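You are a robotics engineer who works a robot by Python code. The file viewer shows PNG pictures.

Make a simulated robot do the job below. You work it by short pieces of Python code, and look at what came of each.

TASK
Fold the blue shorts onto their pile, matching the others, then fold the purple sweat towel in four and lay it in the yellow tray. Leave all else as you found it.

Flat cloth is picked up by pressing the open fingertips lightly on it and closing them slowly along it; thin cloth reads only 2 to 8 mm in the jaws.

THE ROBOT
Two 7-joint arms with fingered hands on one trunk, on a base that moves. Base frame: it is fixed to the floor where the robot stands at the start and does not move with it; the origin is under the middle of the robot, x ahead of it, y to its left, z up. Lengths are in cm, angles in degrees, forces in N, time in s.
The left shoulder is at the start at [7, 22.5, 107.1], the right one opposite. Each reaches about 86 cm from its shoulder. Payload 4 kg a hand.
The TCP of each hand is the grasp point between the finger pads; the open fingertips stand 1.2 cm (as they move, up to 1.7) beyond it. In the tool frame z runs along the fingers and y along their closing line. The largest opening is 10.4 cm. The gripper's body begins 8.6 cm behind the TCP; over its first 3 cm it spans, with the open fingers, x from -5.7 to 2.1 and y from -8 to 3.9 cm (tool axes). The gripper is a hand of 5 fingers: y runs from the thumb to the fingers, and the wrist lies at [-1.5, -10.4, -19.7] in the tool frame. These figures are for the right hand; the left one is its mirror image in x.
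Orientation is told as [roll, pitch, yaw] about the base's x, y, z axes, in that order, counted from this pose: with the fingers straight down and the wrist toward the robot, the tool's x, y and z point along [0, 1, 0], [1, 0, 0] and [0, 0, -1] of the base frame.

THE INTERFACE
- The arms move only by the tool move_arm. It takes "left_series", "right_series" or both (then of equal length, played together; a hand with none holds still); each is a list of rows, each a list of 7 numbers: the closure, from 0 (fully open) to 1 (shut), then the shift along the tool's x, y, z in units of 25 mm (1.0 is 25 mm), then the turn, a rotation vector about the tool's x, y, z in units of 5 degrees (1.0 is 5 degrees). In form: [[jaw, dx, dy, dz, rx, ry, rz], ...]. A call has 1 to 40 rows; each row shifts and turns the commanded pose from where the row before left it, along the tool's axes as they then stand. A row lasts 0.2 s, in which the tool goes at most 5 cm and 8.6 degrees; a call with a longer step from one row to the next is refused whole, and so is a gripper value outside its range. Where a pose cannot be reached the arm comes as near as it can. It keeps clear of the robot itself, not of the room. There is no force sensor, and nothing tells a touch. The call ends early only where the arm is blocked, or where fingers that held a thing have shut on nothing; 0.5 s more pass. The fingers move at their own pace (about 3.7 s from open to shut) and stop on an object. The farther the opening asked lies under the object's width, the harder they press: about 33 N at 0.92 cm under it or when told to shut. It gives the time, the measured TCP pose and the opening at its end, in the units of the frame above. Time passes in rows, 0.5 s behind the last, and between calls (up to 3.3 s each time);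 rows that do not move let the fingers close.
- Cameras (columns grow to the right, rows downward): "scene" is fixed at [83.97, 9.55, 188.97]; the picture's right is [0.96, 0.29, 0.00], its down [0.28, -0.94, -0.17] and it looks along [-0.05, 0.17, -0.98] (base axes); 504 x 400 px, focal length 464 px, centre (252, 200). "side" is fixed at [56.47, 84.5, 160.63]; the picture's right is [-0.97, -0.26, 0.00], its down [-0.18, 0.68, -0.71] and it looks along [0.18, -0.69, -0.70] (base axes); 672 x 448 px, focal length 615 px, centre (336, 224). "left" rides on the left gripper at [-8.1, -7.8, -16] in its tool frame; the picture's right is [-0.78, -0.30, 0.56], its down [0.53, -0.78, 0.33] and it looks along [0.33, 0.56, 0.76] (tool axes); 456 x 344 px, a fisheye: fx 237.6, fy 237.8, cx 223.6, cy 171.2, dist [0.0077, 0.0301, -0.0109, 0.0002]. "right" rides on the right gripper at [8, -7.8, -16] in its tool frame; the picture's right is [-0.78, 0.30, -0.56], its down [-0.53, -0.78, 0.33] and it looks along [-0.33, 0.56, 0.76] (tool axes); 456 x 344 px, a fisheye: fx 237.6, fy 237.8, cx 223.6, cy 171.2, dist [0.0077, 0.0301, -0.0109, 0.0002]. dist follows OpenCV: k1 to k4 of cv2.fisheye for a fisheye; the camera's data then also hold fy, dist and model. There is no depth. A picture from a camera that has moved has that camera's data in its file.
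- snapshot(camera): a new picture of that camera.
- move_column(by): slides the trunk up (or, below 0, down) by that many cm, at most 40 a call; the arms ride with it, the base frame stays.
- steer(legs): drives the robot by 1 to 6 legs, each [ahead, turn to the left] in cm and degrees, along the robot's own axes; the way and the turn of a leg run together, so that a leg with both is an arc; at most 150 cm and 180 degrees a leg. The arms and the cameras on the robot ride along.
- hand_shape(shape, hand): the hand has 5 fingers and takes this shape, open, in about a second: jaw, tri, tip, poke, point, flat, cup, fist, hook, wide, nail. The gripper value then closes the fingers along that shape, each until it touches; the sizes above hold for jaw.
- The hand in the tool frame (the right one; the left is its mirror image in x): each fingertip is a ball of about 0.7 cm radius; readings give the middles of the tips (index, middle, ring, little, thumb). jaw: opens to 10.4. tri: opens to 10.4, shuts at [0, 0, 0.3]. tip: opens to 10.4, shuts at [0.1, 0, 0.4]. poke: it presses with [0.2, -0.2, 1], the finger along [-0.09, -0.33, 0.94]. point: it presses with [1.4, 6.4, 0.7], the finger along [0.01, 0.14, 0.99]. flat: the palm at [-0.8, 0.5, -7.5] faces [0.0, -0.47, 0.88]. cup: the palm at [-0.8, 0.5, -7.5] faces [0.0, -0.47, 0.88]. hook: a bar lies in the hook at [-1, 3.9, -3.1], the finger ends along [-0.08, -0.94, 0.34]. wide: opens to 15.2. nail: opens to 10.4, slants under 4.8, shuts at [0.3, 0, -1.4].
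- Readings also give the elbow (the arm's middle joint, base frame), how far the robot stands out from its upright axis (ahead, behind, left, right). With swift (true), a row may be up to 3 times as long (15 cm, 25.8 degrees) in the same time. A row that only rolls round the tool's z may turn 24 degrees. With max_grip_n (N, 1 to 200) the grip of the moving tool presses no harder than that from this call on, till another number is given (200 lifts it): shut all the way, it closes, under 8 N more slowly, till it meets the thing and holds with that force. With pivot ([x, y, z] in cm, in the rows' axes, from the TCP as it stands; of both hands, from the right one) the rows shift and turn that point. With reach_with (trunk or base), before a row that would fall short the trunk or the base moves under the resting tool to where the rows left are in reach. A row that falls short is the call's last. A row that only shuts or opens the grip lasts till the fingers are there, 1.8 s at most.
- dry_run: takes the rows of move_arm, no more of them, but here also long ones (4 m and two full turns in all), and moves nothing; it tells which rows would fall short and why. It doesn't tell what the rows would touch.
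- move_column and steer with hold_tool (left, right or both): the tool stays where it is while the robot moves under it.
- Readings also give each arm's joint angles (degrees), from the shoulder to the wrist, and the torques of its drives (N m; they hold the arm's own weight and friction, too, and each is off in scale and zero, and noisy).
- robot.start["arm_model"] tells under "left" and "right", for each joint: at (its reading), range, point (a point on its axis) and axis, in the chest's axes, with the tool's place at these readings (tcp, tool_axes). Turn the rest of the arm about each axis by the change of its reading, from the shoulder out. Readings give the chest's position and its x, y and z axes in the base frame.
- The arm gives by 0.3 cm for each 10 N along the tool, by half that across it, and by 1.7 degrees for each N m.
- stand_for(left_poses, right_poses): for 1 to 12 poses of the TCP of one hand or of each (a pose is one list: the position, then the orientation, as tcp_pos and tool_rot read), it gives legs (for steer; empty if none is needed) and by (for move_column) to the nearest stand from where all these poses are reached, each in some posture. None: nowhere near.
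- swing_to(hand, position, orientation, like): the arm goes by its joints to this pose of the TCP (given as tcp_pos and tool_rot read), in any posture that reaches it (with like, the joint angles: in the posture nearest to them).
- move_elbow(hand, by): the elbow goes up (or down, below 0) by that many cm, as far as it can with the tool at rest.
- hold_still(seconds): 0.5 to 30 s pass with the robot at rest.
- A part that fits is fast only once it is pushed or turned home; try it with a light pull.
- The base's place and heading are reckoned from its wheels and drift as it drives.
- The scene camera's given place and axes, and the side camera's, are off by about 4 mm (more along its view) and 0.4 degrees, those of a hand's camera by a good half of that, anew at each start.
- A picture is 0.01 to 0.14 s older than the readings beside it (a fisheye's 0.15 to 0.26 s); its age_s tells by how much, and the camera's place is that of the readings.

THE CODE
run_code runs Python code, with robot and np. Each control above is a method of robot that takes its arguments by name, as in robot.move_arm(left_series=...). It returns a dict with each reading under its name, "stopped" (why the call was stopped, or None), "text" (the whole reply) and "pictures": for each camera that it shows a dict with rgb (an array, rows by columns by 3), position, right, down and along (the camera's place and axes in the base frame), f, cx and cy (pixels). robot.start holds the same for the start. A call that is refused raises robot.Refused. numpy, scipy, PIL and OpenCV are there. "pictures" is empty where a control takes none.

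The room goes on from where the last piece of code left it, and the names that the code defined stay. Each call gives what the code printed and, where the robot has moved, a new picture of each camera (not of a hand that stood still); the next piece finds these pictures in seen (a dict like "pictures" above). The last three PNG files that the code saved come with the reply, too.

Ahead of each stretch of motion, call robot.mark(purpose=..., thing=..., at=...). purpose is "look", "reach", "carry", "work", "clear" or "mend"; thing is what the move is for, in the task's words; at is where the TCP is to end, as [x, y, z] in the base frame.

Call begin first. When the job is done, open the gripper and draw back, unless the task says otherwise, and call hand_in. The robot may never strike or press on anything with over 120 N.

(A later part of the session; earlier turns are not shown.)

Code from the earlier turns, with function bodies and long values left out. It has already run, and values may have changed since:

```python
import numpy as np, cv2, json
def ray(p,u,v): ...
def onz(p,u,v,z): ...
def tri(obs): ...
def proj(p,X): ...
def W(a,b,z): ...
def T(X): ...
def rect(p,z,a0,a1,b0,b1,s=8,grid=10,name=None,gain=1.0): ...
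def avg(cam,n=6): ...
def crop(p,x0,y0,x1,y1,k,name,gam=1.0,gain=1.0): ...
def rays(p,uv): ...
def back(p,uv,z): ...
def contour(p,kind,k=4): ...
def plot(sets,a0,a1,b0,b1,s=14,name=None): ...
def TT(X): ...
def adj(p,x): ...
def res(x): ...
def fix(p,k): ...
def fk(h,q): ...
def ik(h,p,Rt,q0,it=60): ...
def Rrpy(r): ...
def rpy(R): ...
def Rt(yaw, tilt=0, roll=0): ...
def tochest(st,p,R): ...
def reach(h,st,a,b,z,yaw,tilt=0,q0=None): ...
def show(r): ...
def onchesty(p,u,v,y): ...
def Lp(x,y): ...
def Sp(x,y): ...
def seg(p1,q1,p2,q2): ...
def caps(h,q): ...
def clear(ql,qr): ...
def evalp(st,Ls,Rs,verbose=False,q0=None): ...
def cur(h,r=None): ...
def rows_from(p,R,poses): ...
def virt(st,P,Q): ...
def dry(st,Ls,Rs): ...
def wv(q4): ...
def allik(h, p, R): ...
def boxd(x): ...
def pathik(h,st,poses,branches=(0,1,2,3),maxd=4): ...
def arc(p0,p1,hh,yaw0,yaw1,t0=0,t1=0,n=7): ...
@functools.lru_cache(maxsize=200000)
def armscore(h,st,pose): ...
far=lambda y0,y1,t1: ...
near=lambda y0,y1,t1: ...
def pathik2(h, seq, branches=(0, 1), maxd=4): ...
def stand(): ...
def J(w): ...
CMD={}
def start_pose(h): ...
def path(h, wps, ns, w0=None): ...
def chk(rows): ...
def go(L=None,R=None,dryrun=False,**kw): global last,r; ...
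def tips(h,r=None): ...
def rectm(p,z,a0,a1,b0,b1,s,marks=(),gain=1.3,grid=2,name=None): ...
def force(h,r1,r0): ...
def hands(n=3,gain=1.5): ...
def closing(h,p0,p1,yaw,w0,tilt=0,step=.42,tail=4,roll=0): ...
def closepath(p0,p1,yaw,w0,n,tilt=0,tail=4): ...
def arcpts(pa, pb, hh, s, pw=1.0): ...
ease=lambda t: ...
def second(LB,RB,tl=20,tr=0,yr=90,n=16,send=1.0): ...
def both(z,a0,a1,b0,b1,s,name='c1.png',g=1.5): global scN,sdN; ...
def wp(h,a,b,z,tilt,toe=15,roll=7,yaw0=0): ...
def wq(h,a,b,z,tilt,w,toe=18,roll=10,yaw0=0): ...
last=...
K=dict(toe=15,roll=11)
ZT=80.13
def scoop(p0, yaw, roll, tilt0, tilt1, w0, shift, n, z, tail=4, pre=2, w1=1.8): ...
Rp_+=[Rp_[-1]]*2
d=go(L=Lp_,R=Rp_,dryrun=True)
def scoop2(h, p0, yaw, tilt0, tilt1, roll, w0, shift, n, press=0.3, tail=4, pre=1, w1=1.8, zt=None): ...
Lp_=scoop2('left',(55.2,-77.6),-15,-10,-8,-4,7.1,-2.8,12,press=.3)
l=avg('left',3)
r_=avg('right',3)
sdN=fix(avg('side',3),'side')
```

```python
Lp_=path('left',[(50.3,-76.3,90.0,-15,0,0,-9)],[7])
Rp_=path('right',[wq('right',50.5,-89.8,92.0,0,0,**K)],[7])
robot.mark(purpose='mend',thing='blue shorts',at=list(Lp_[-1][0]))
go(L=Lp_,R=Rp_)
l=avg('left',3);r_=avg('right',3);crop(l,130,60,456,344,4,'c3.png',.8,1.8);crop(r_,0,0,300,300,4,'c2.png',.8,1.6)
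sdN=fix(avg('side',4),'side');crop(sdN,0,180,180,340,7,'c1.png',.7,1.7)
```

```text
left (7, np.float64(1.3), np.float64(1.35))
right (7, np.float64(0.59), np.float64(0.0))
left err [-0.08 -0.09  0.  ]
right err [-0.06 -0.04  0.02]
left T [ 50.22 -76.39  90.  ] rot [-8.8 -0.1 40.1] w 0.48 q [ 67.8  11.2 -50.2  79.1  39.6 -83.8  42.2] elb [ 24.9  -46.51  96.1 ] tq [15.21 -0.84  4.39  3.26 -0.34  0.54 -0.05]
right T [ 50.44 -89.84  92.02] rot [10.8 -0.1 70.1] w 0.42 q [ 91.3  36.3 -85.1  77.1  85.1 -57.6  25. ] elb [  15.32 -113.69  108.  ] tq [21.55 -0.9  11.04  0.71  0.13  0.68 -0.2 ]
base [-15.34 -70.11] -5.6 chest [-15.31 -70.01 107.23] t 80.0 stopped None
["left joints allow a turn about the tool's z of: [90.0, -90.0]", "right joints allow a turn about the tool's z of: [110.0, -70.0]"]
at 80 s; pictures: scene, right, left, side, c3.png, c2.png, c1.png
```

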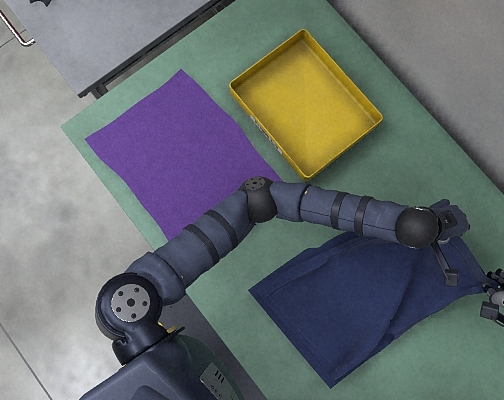

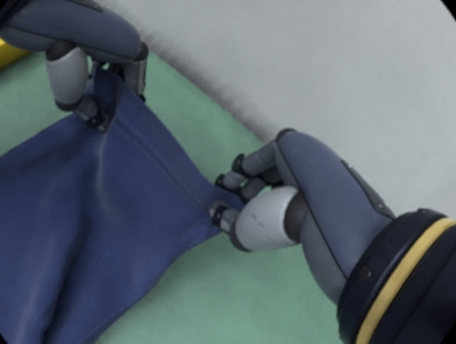

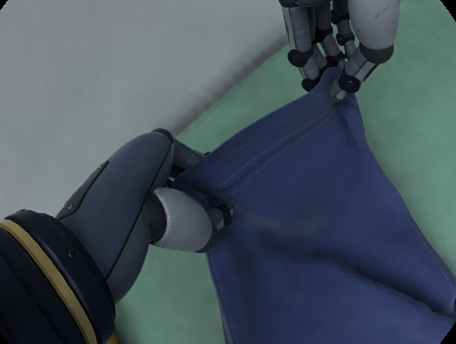

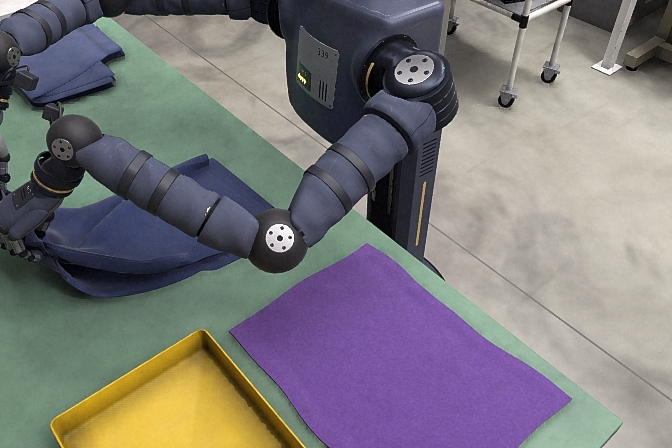

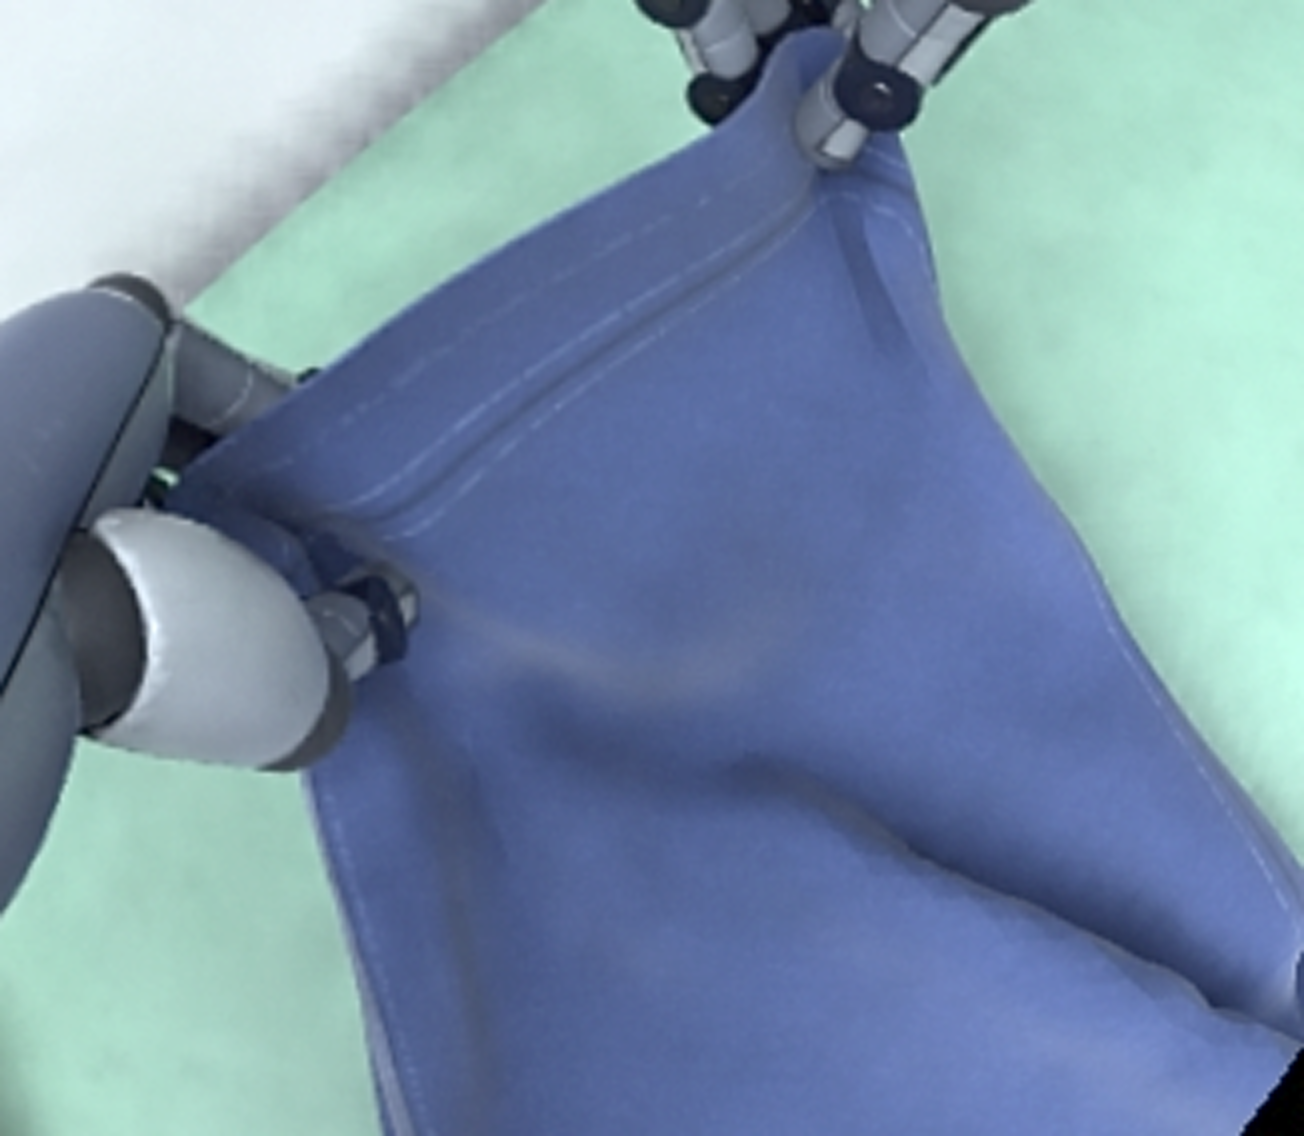

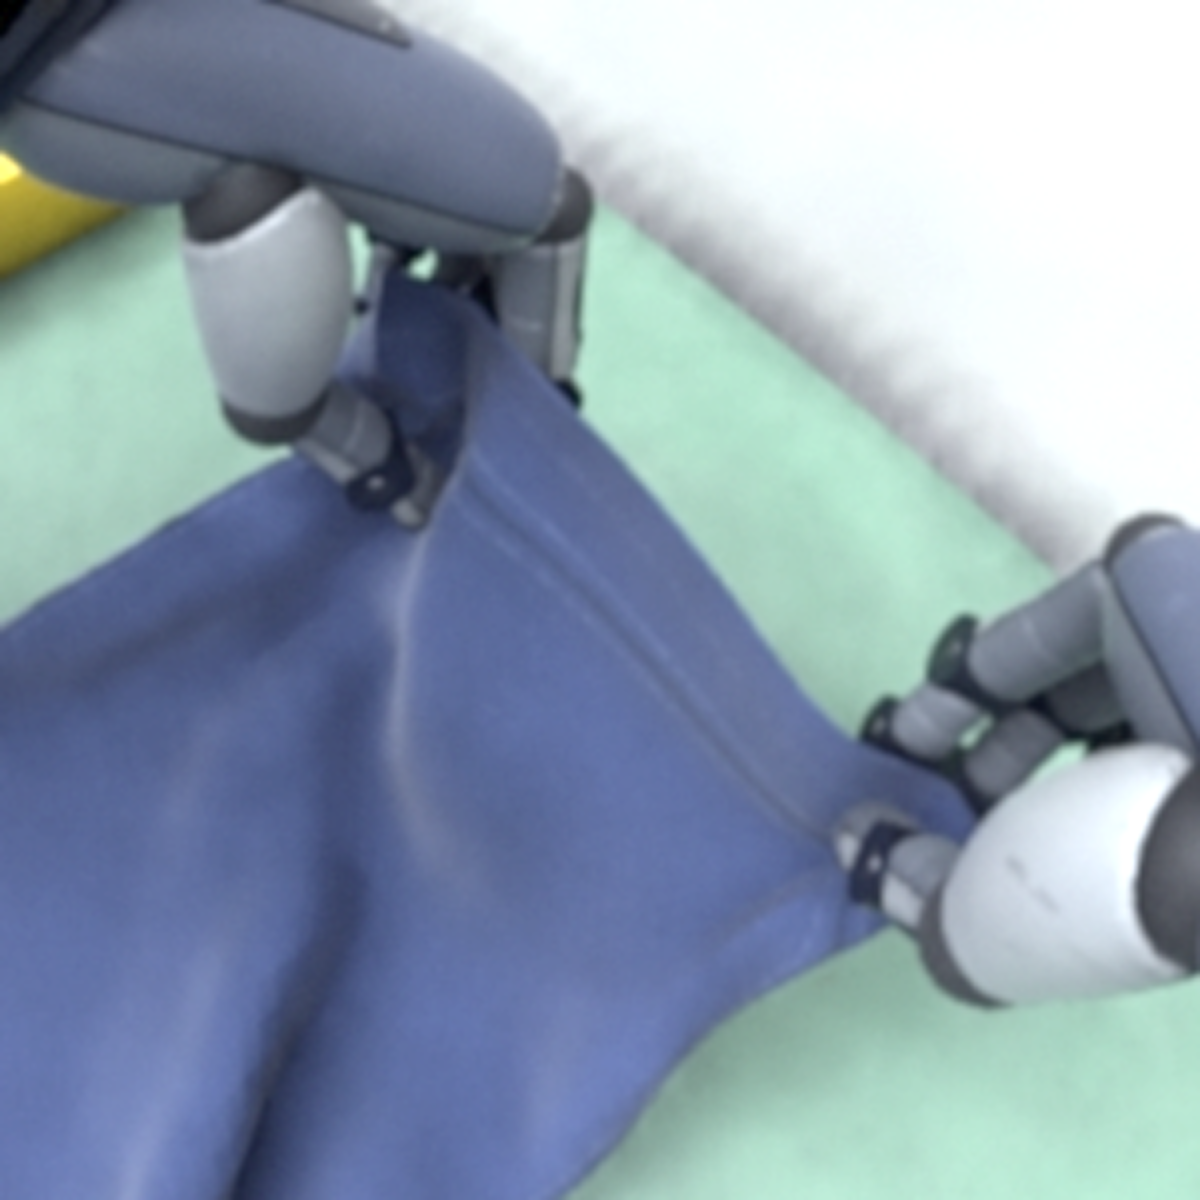

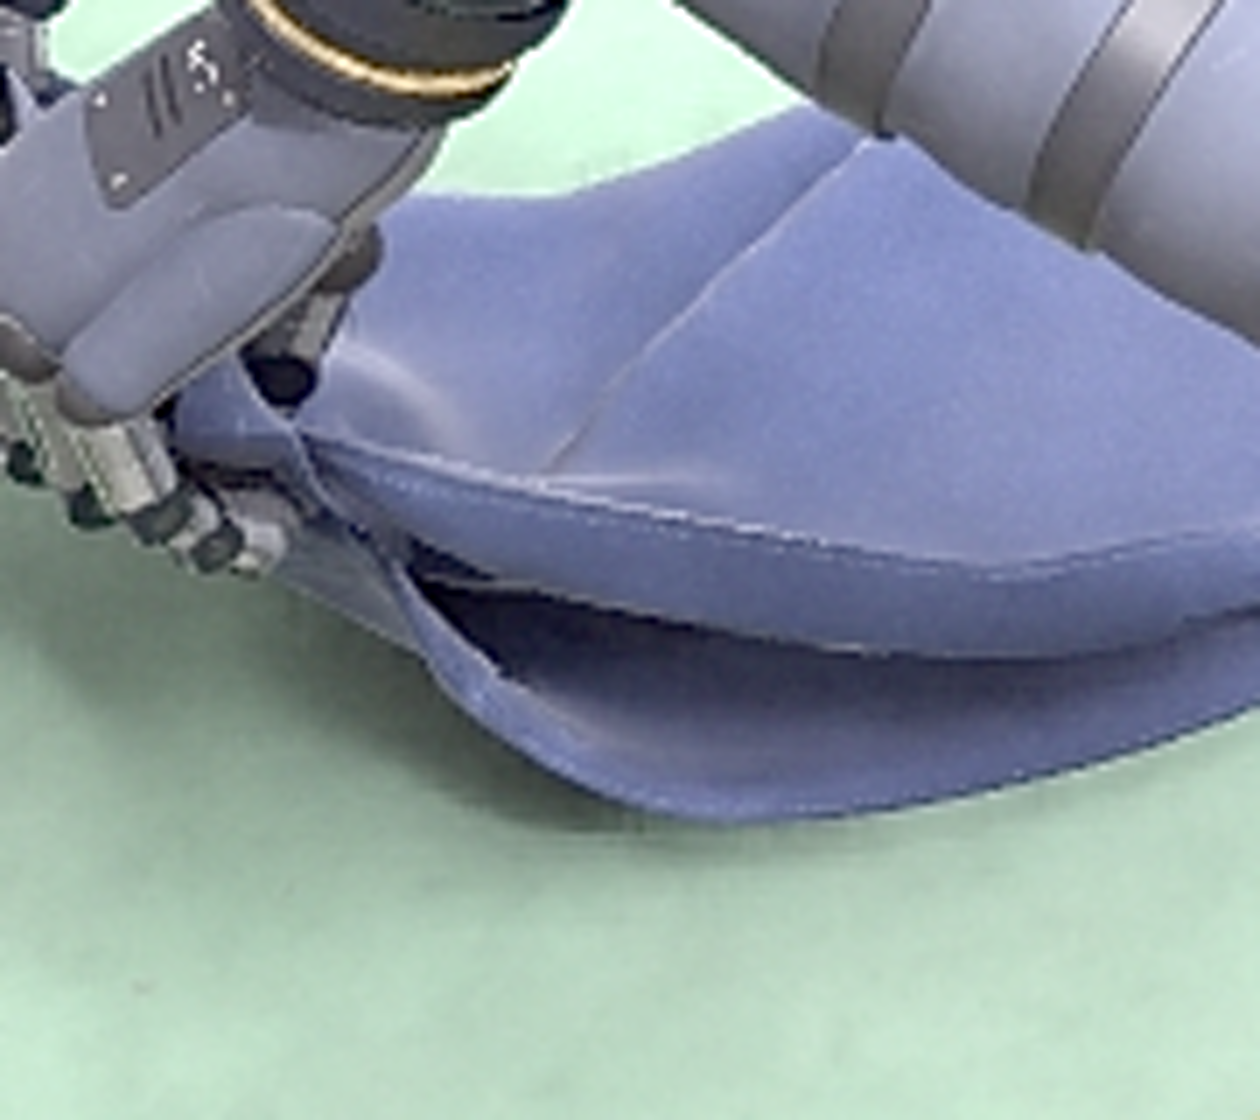

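```python
Lp_=path('left',[(43.5,-76.3,99.5,-15,4,0,-10),(35,-76.3,106.8,-15,8,0,-10)],[6,7])
Rp_=path('right',[(43.5,-89.8,101,15,4,0,10),(35,-89.8,108,15,8,0,10)],[6,7])
d=go(L=Lp_,R=Rp_,dryrun=True)
if 'every row' in d['text']:
    robot.mark(purpose='carry',thing='blue shorts',at=list(W(35,-89.8,130)))
    go(L=Lp_,R=Rp_)
    sdM=fix(avg('side',3),'side');crop(sdM,0,80,300,340,4,'c4.png',.7,1.7)
    last=r=robot.move_column(by=22);CMD.clear();show(r)
    l=avg('left',3);r_=avg('right',3);crop(l,130,60,456,344,4,'c3.png',.8,1.8)
    sdN=fix(avg('side',4),'side');crop(sdN,0,0,300,300,4,'c1.png',.7,1.7)
```

```text
left (13, np.float64(2.11), np.float64(0.69))
right (13, np.float64(2.05), np.float64(0.69))
every row is in reach
left (13, np.float64(2.11), np.float64(0.69))
right (13, np.float64(2.05), np.float64(0.69))
left err [-0.14 -0.03  0.01]
right err [-0.14 -0.03  0.11]
left T [ 34.86 -76.33 106.81] rot [-10.2  -7.8  40.2] w 0.4 q [  88.2   19.3  -55.8  111.1   57.  -101.4   70.6] elb [ 26.34 -42.1  107.7 ] tq [13.19  0.37  5.61  0.12 -0.97  0.38  0.07]
right T [ 34.86 -89.83 108.11] rot [10.2 -7.8 70.1] w 0.42 q [107.9  55.3 -77.8 112.4  88.3 -70.1  44.1] elb [   6.06 -120.86  114.2 ] tq [15.2  -1.81 10.81 -1.26 -0.27  0.64 -0.09]
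base [-15.34 -70.11] -5.6 chest [-15.31 -70.02 107.56] t 83.6 stopped None
["left joints allow a turn about the tool's z of: [210.0, -140.0]", "right joints allow a turn about the tool's z of: [170.0, -170.0]"]
left T [ 34.91 -76.32 128.72] rot [-10.1  -7.8  40.3] w 0.4 q [  89.1   19.5  -56.1  110.8   57.7 -101.2   70.7] elb [ 26.28 -42.02 129.7 ] tq [13.71 -0.41  5.74 -0.43 -1.07  0.45 -0.03]
right T [ 34.94 -89.81 130.03] rot [ 9.8 -8.  70.1] w 0.42 q [109.   55.1 -78.5 112.1  88.5 -70.2  44. ] elb [   6.   -120.78  136.2 ] tq [15.56 -3.58 11.41 -1.35 -0.16  0.56 -0.08]
base [-15.34 -70.11] -5.6 chest [-15.26 -70.03 129.13] t 87.9 stopped None
at 89 s; pictures: scene, right, left, side, c4.png, c3.png, c1.png
```

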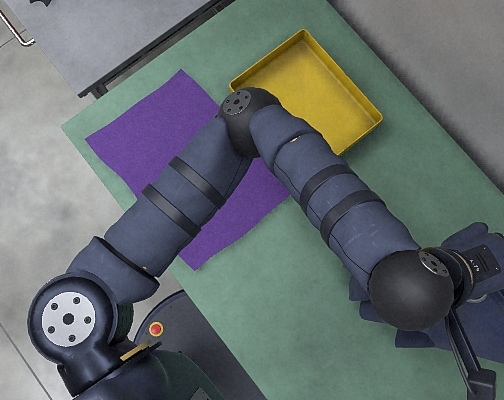

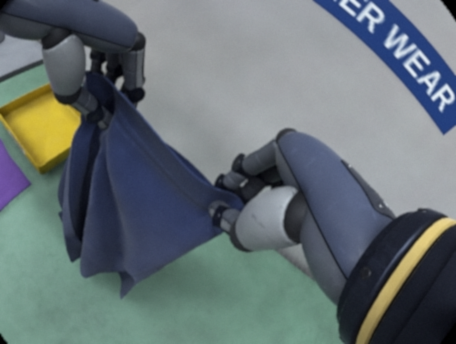

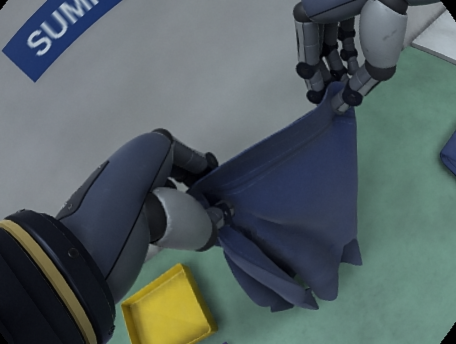

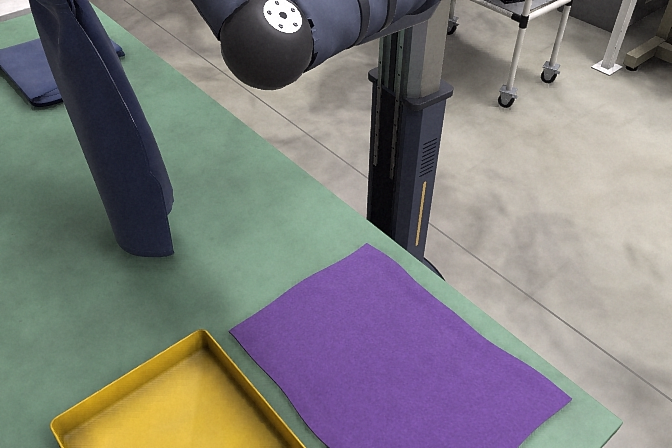

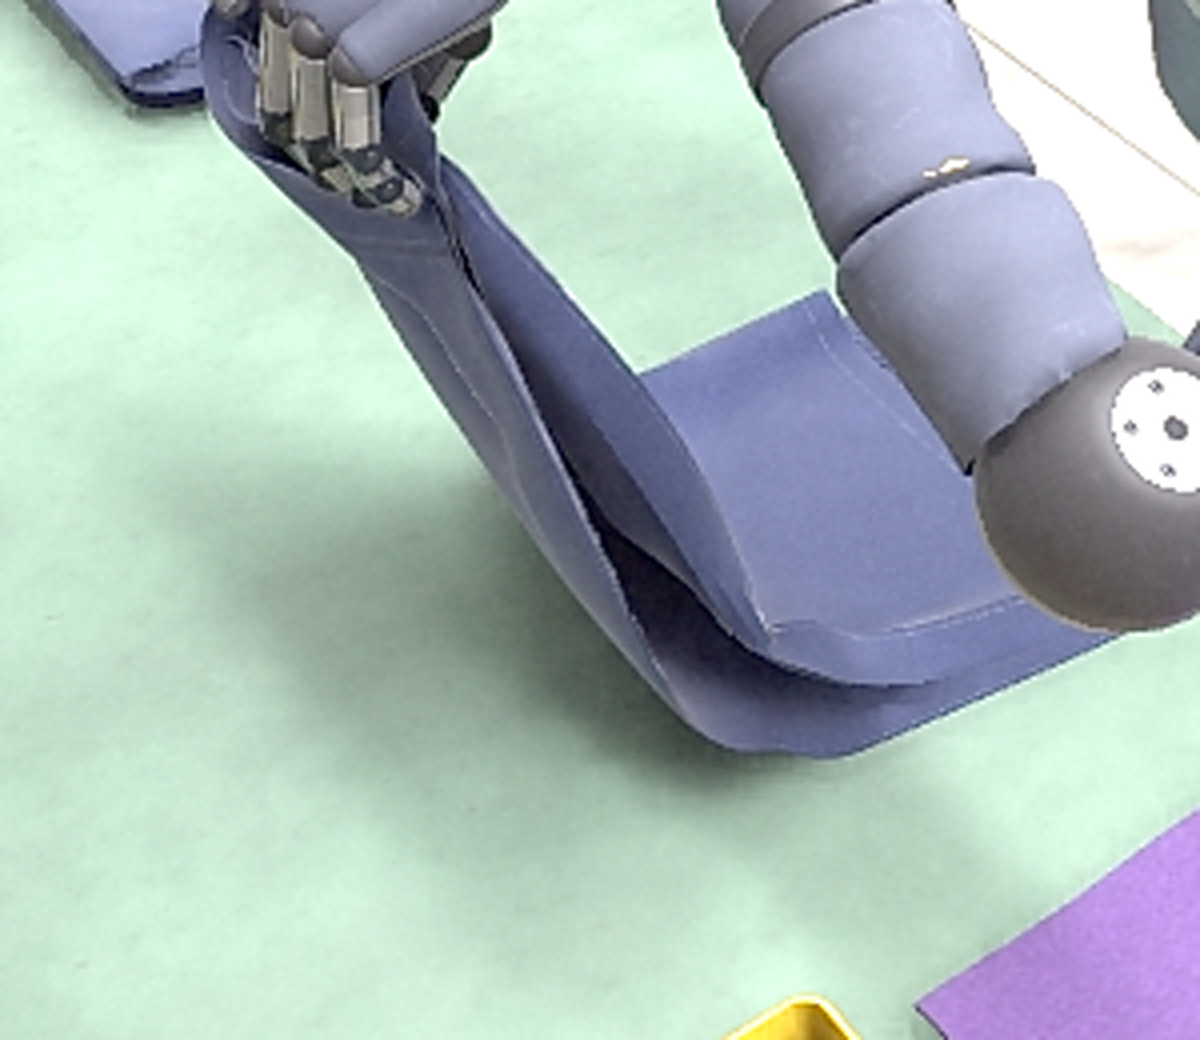

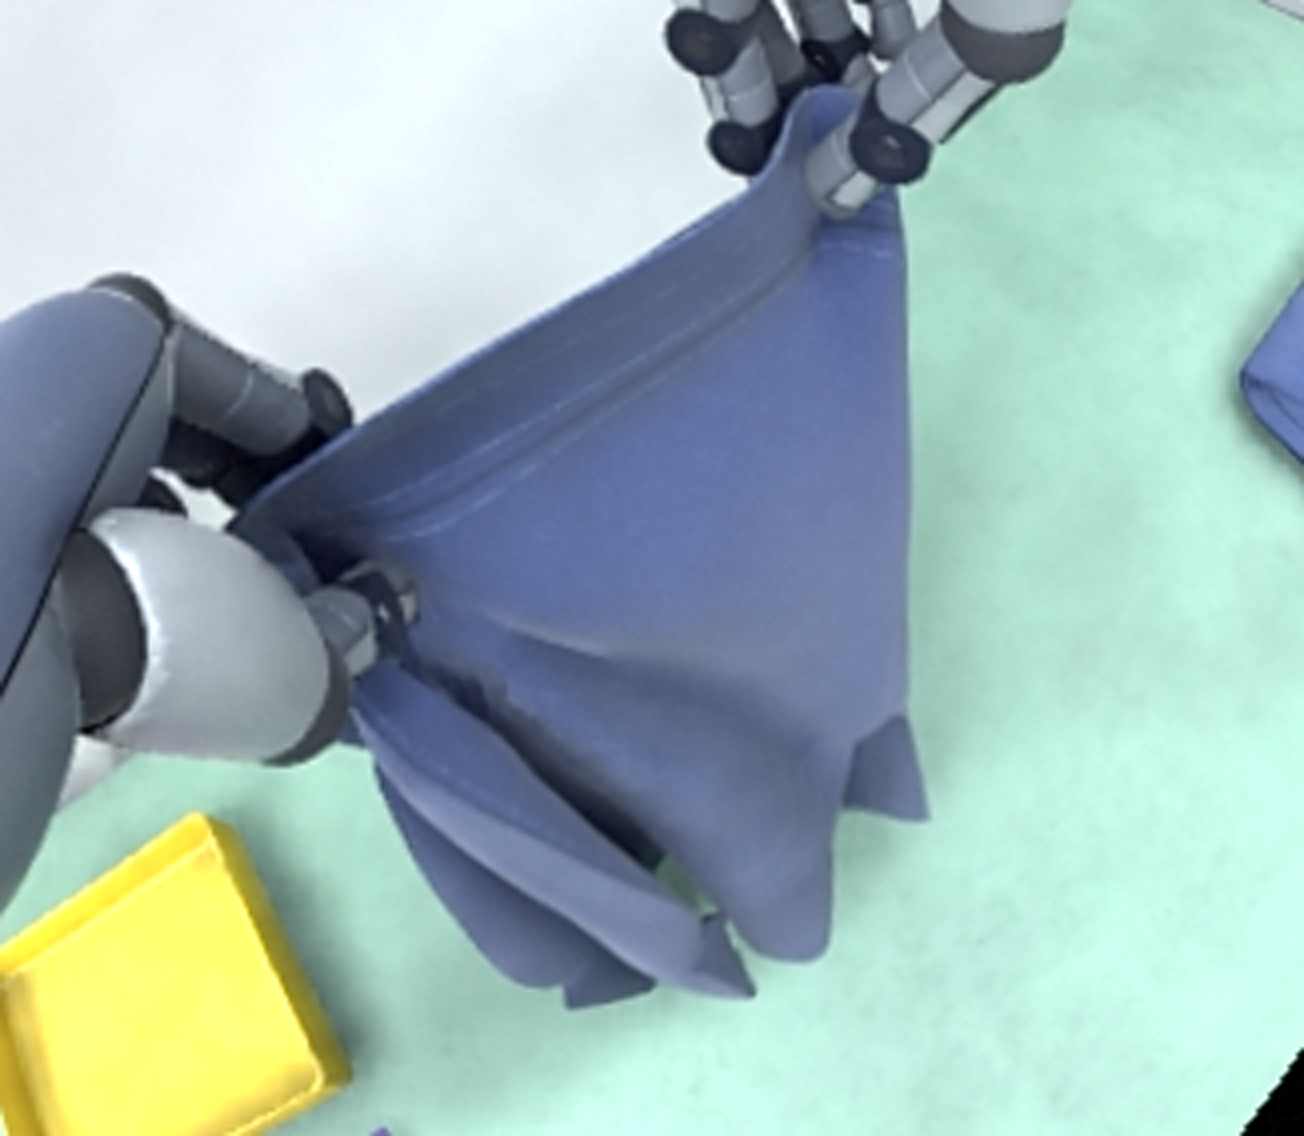

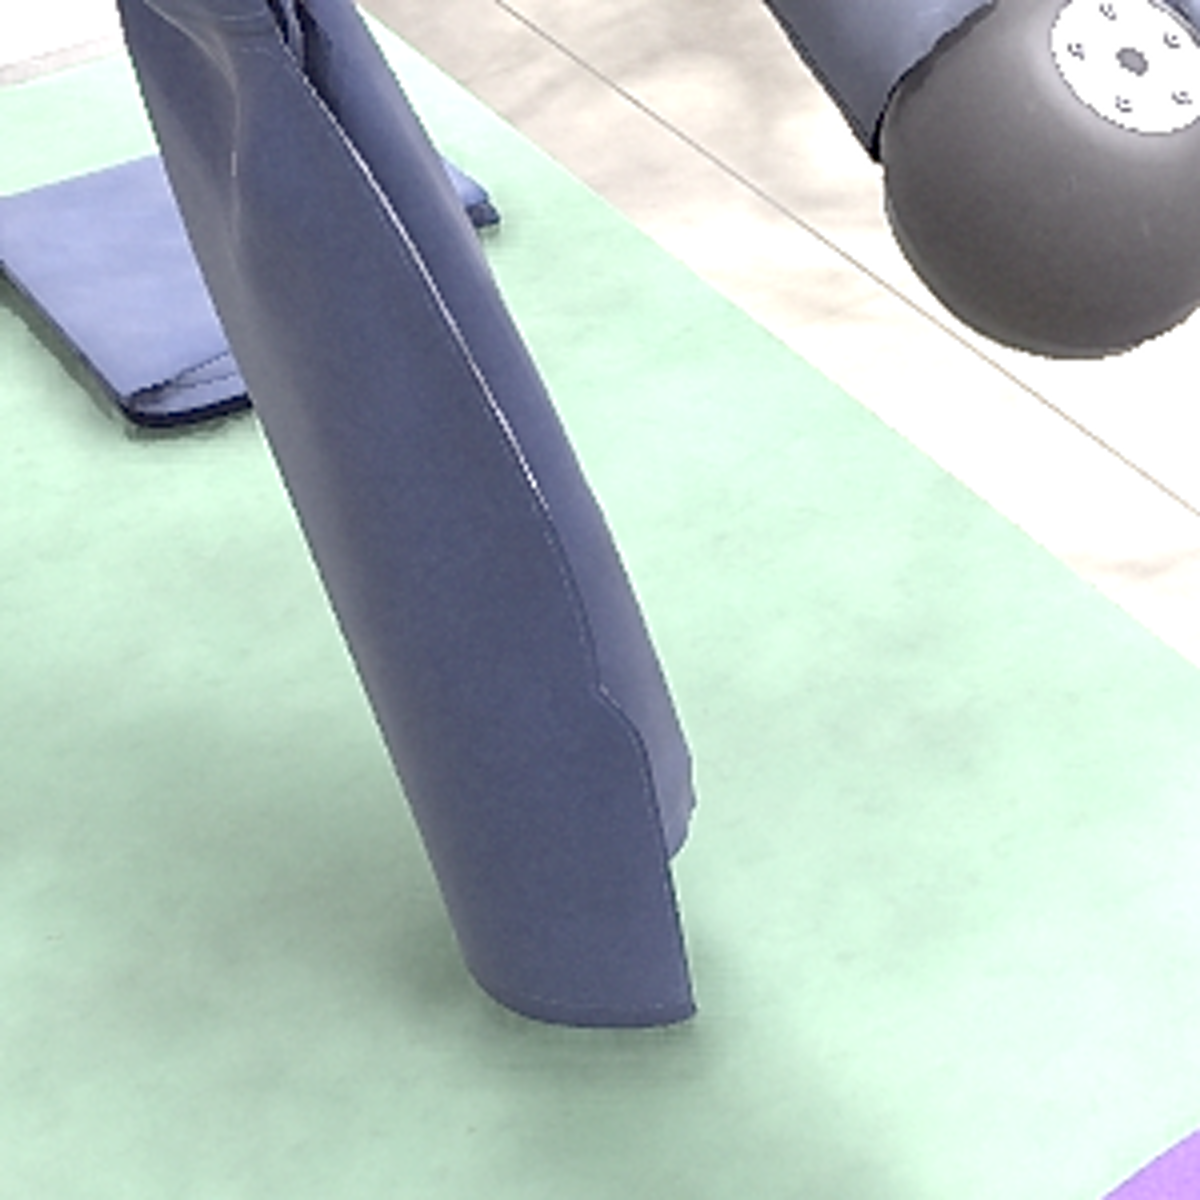

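```python
crop(sdM,30,50,150,170,10,'c1.png',.7,1.7)
crop(r_,30,40,280,320,4,'c2.png',.7,1.7)
scN=fix(avg('scene',3),'scene');crop(scN,330,200,504,400,6,'c3.png',.7,1.7)
```

```text
at 89 s; pictures: c1.png, c2.png, c3.png
```

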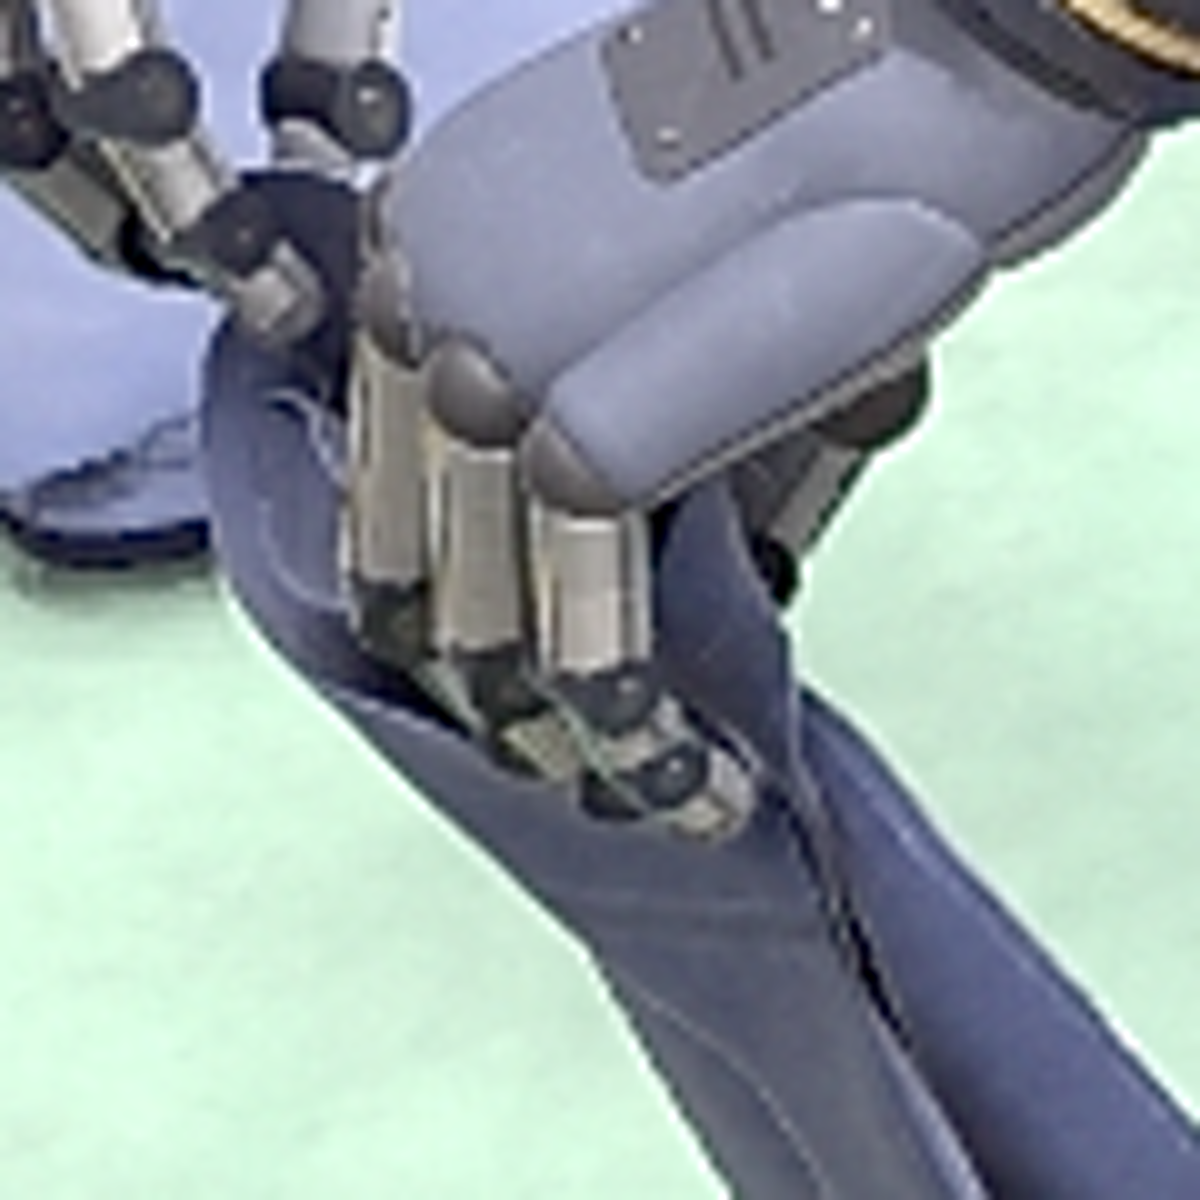

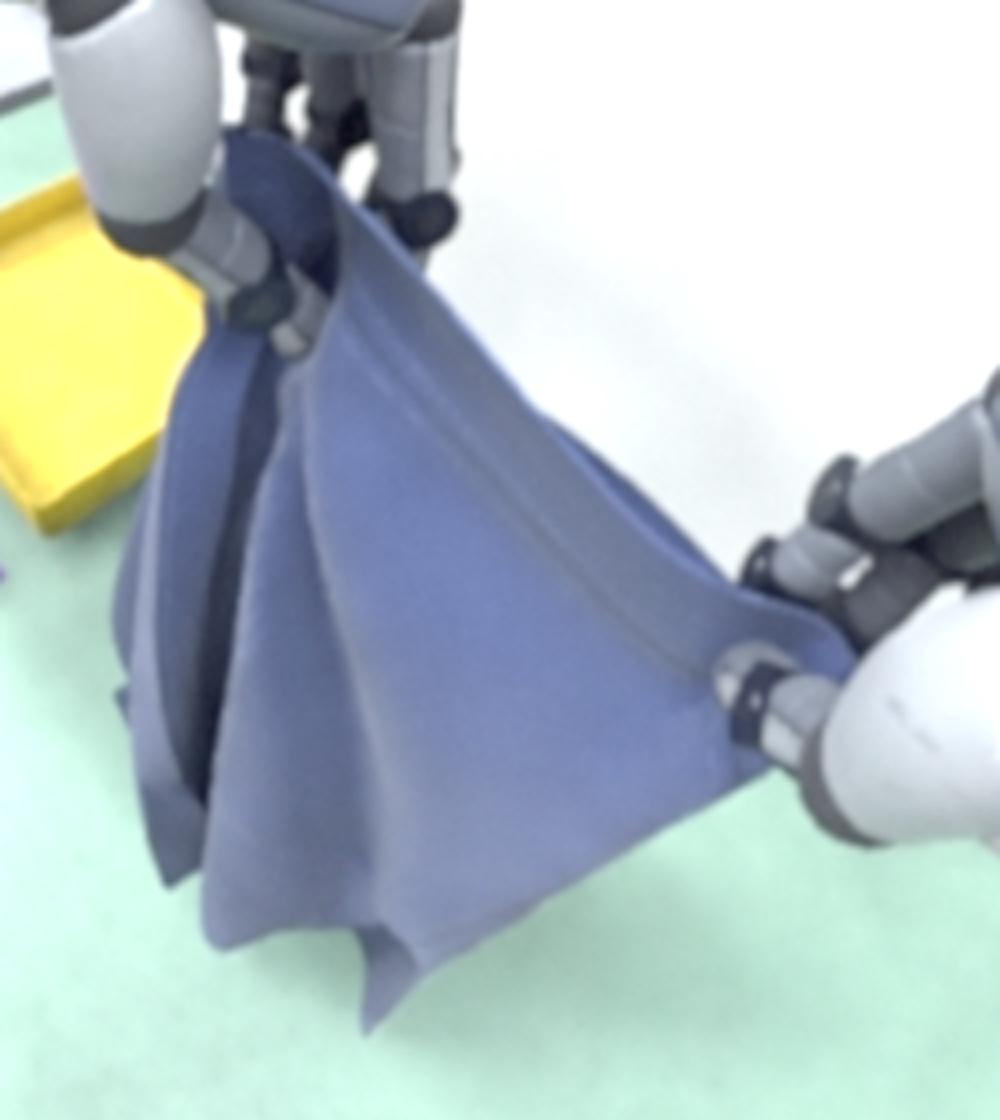

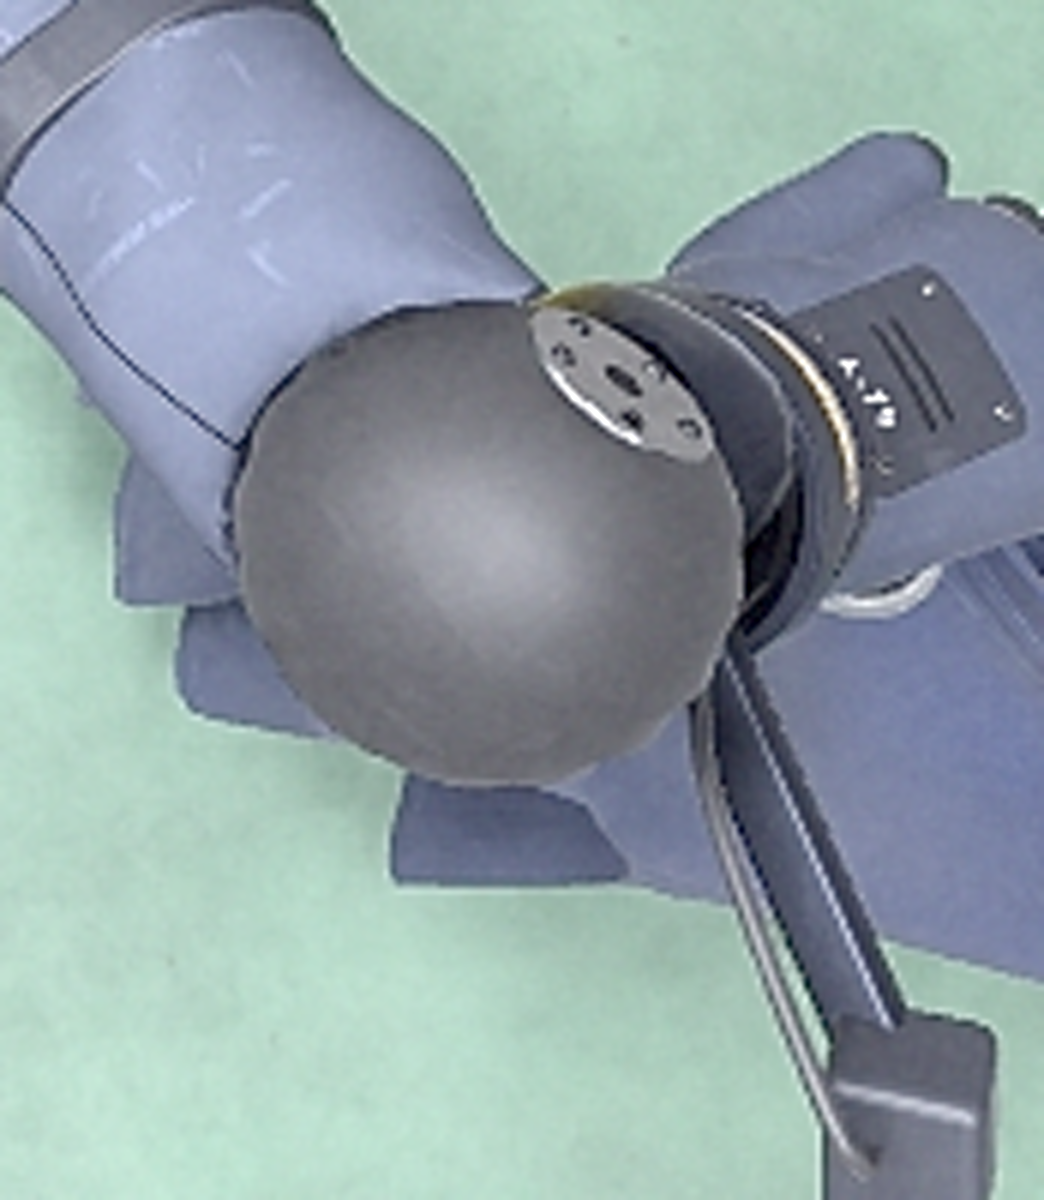

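```python
Lp_=path('left',[(17,-65.0,131.0,-15,0,0,-10)],[14])
Rp_=path('right',[(17,-78.2,128.0,15,0,0,10)],[14])
d=go(L=Lp_,R=Rp_,dryrun=True)
for tl in[0,10,20]:
  for a in[15,17,20]:
    print(tl,a,pathik('left',stand(),[(a,-65,131,-15,tl,-10)],(0,))[0],pathik('right',stand(),[(a,-78.2,128,15,tl,10)],(0,))[0])
```

```text
left (14, np.float64(1.52), np.float64(0.56))
right (14, np.float64(1.53), np.float64(0.57))
every row is in reach
0 15 4.7 4.0
0 17 6.6 6.6
0 20 10.0 10.9
10 15 -1.9 -3.2
10 17 -0.2 -0.7
10 20 2.9 3.4
20 15 -99 -99
20 17 -99 -99
20 20 -4.3 -3.9
at 89 s; pictures: scene, side
```

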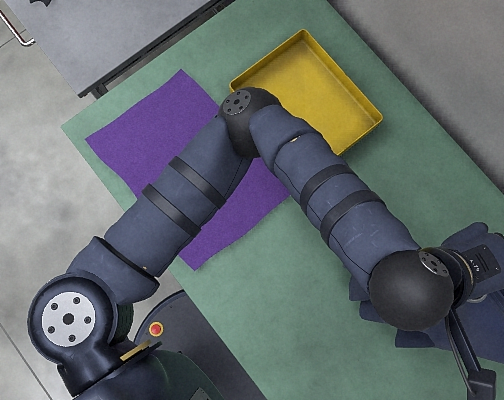

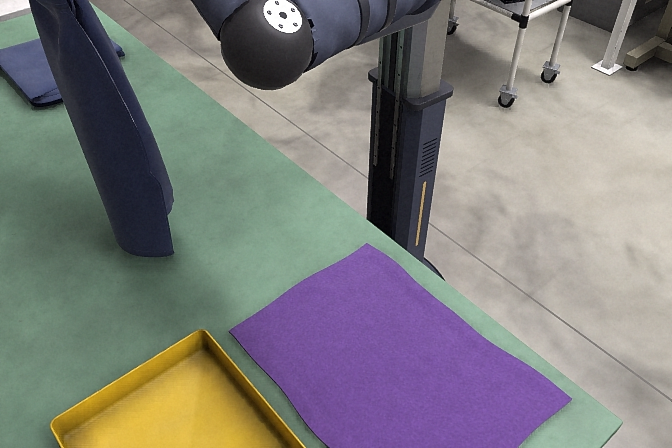

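```python
Lp_=path('left',[(17,-65.0,131.6,-15,0,0,-10)],[14])
Rp_=path('right',[(17,-78.2,128.6,15,0,0,10)],[14])
robot.mark(purpose='mend',thing='blue shorts',at=list(Lp_[-1][0]))
go(L=Lp_,R=Rp_)
l=avg('left',3);r_=avg('right',3);crop(l,130,60,456,344,4,'c3.png',.8,1.8);crop(r_,0,40,280,344,4,'c2.png',.7,1.7)
sdN=fix(avg('side',4),'side');crop(sdN,60,0,360,300,4,'c1.png',.7,1.7)
```

```text
left (14, np.float64(1.53), np.float64(0.56))
right (14, np.float64(1.53), np.float64(0.57))
left err [-0.01  0.05 -0.03]
right err [ 0.   -0.04  0.06]
left T [ 16.99 -64.95 131.57] rot [-9.6 -0.3 40.1] w 0.37 q [114.6  41.4 -57.5 136.8 101.1 -99.8  93.2] elb [ 18.86 -30.12 141.  ] tq [ 8.5  -0.89  3.69 -4.05 -1.32  0.17  0.04]
right T [ 17.   -78.24 128.66] rot [10.1  0.  70.2] w 0.42 q [120.2  43.2 -73.4 136.7  97.7 -81.5  82.9] elb [   8.88 -116.34  142.5 ] tq [10.88 -2.16  7.17 -3.41 -0.45  0.15 -0.06]
base [-15.34 -70.11] -5.6 chest [-15.3  -70.   129.24] t 93.3 stopped None
["left joints allow a turn about the tool's z of: [240.0, -130.0]", "right joints allow a turn about the tool's z of: [140.0, -240.0]"]
at 99 s; pictures: scene, right, left, side, c3.png, c2.png, c1.png
```

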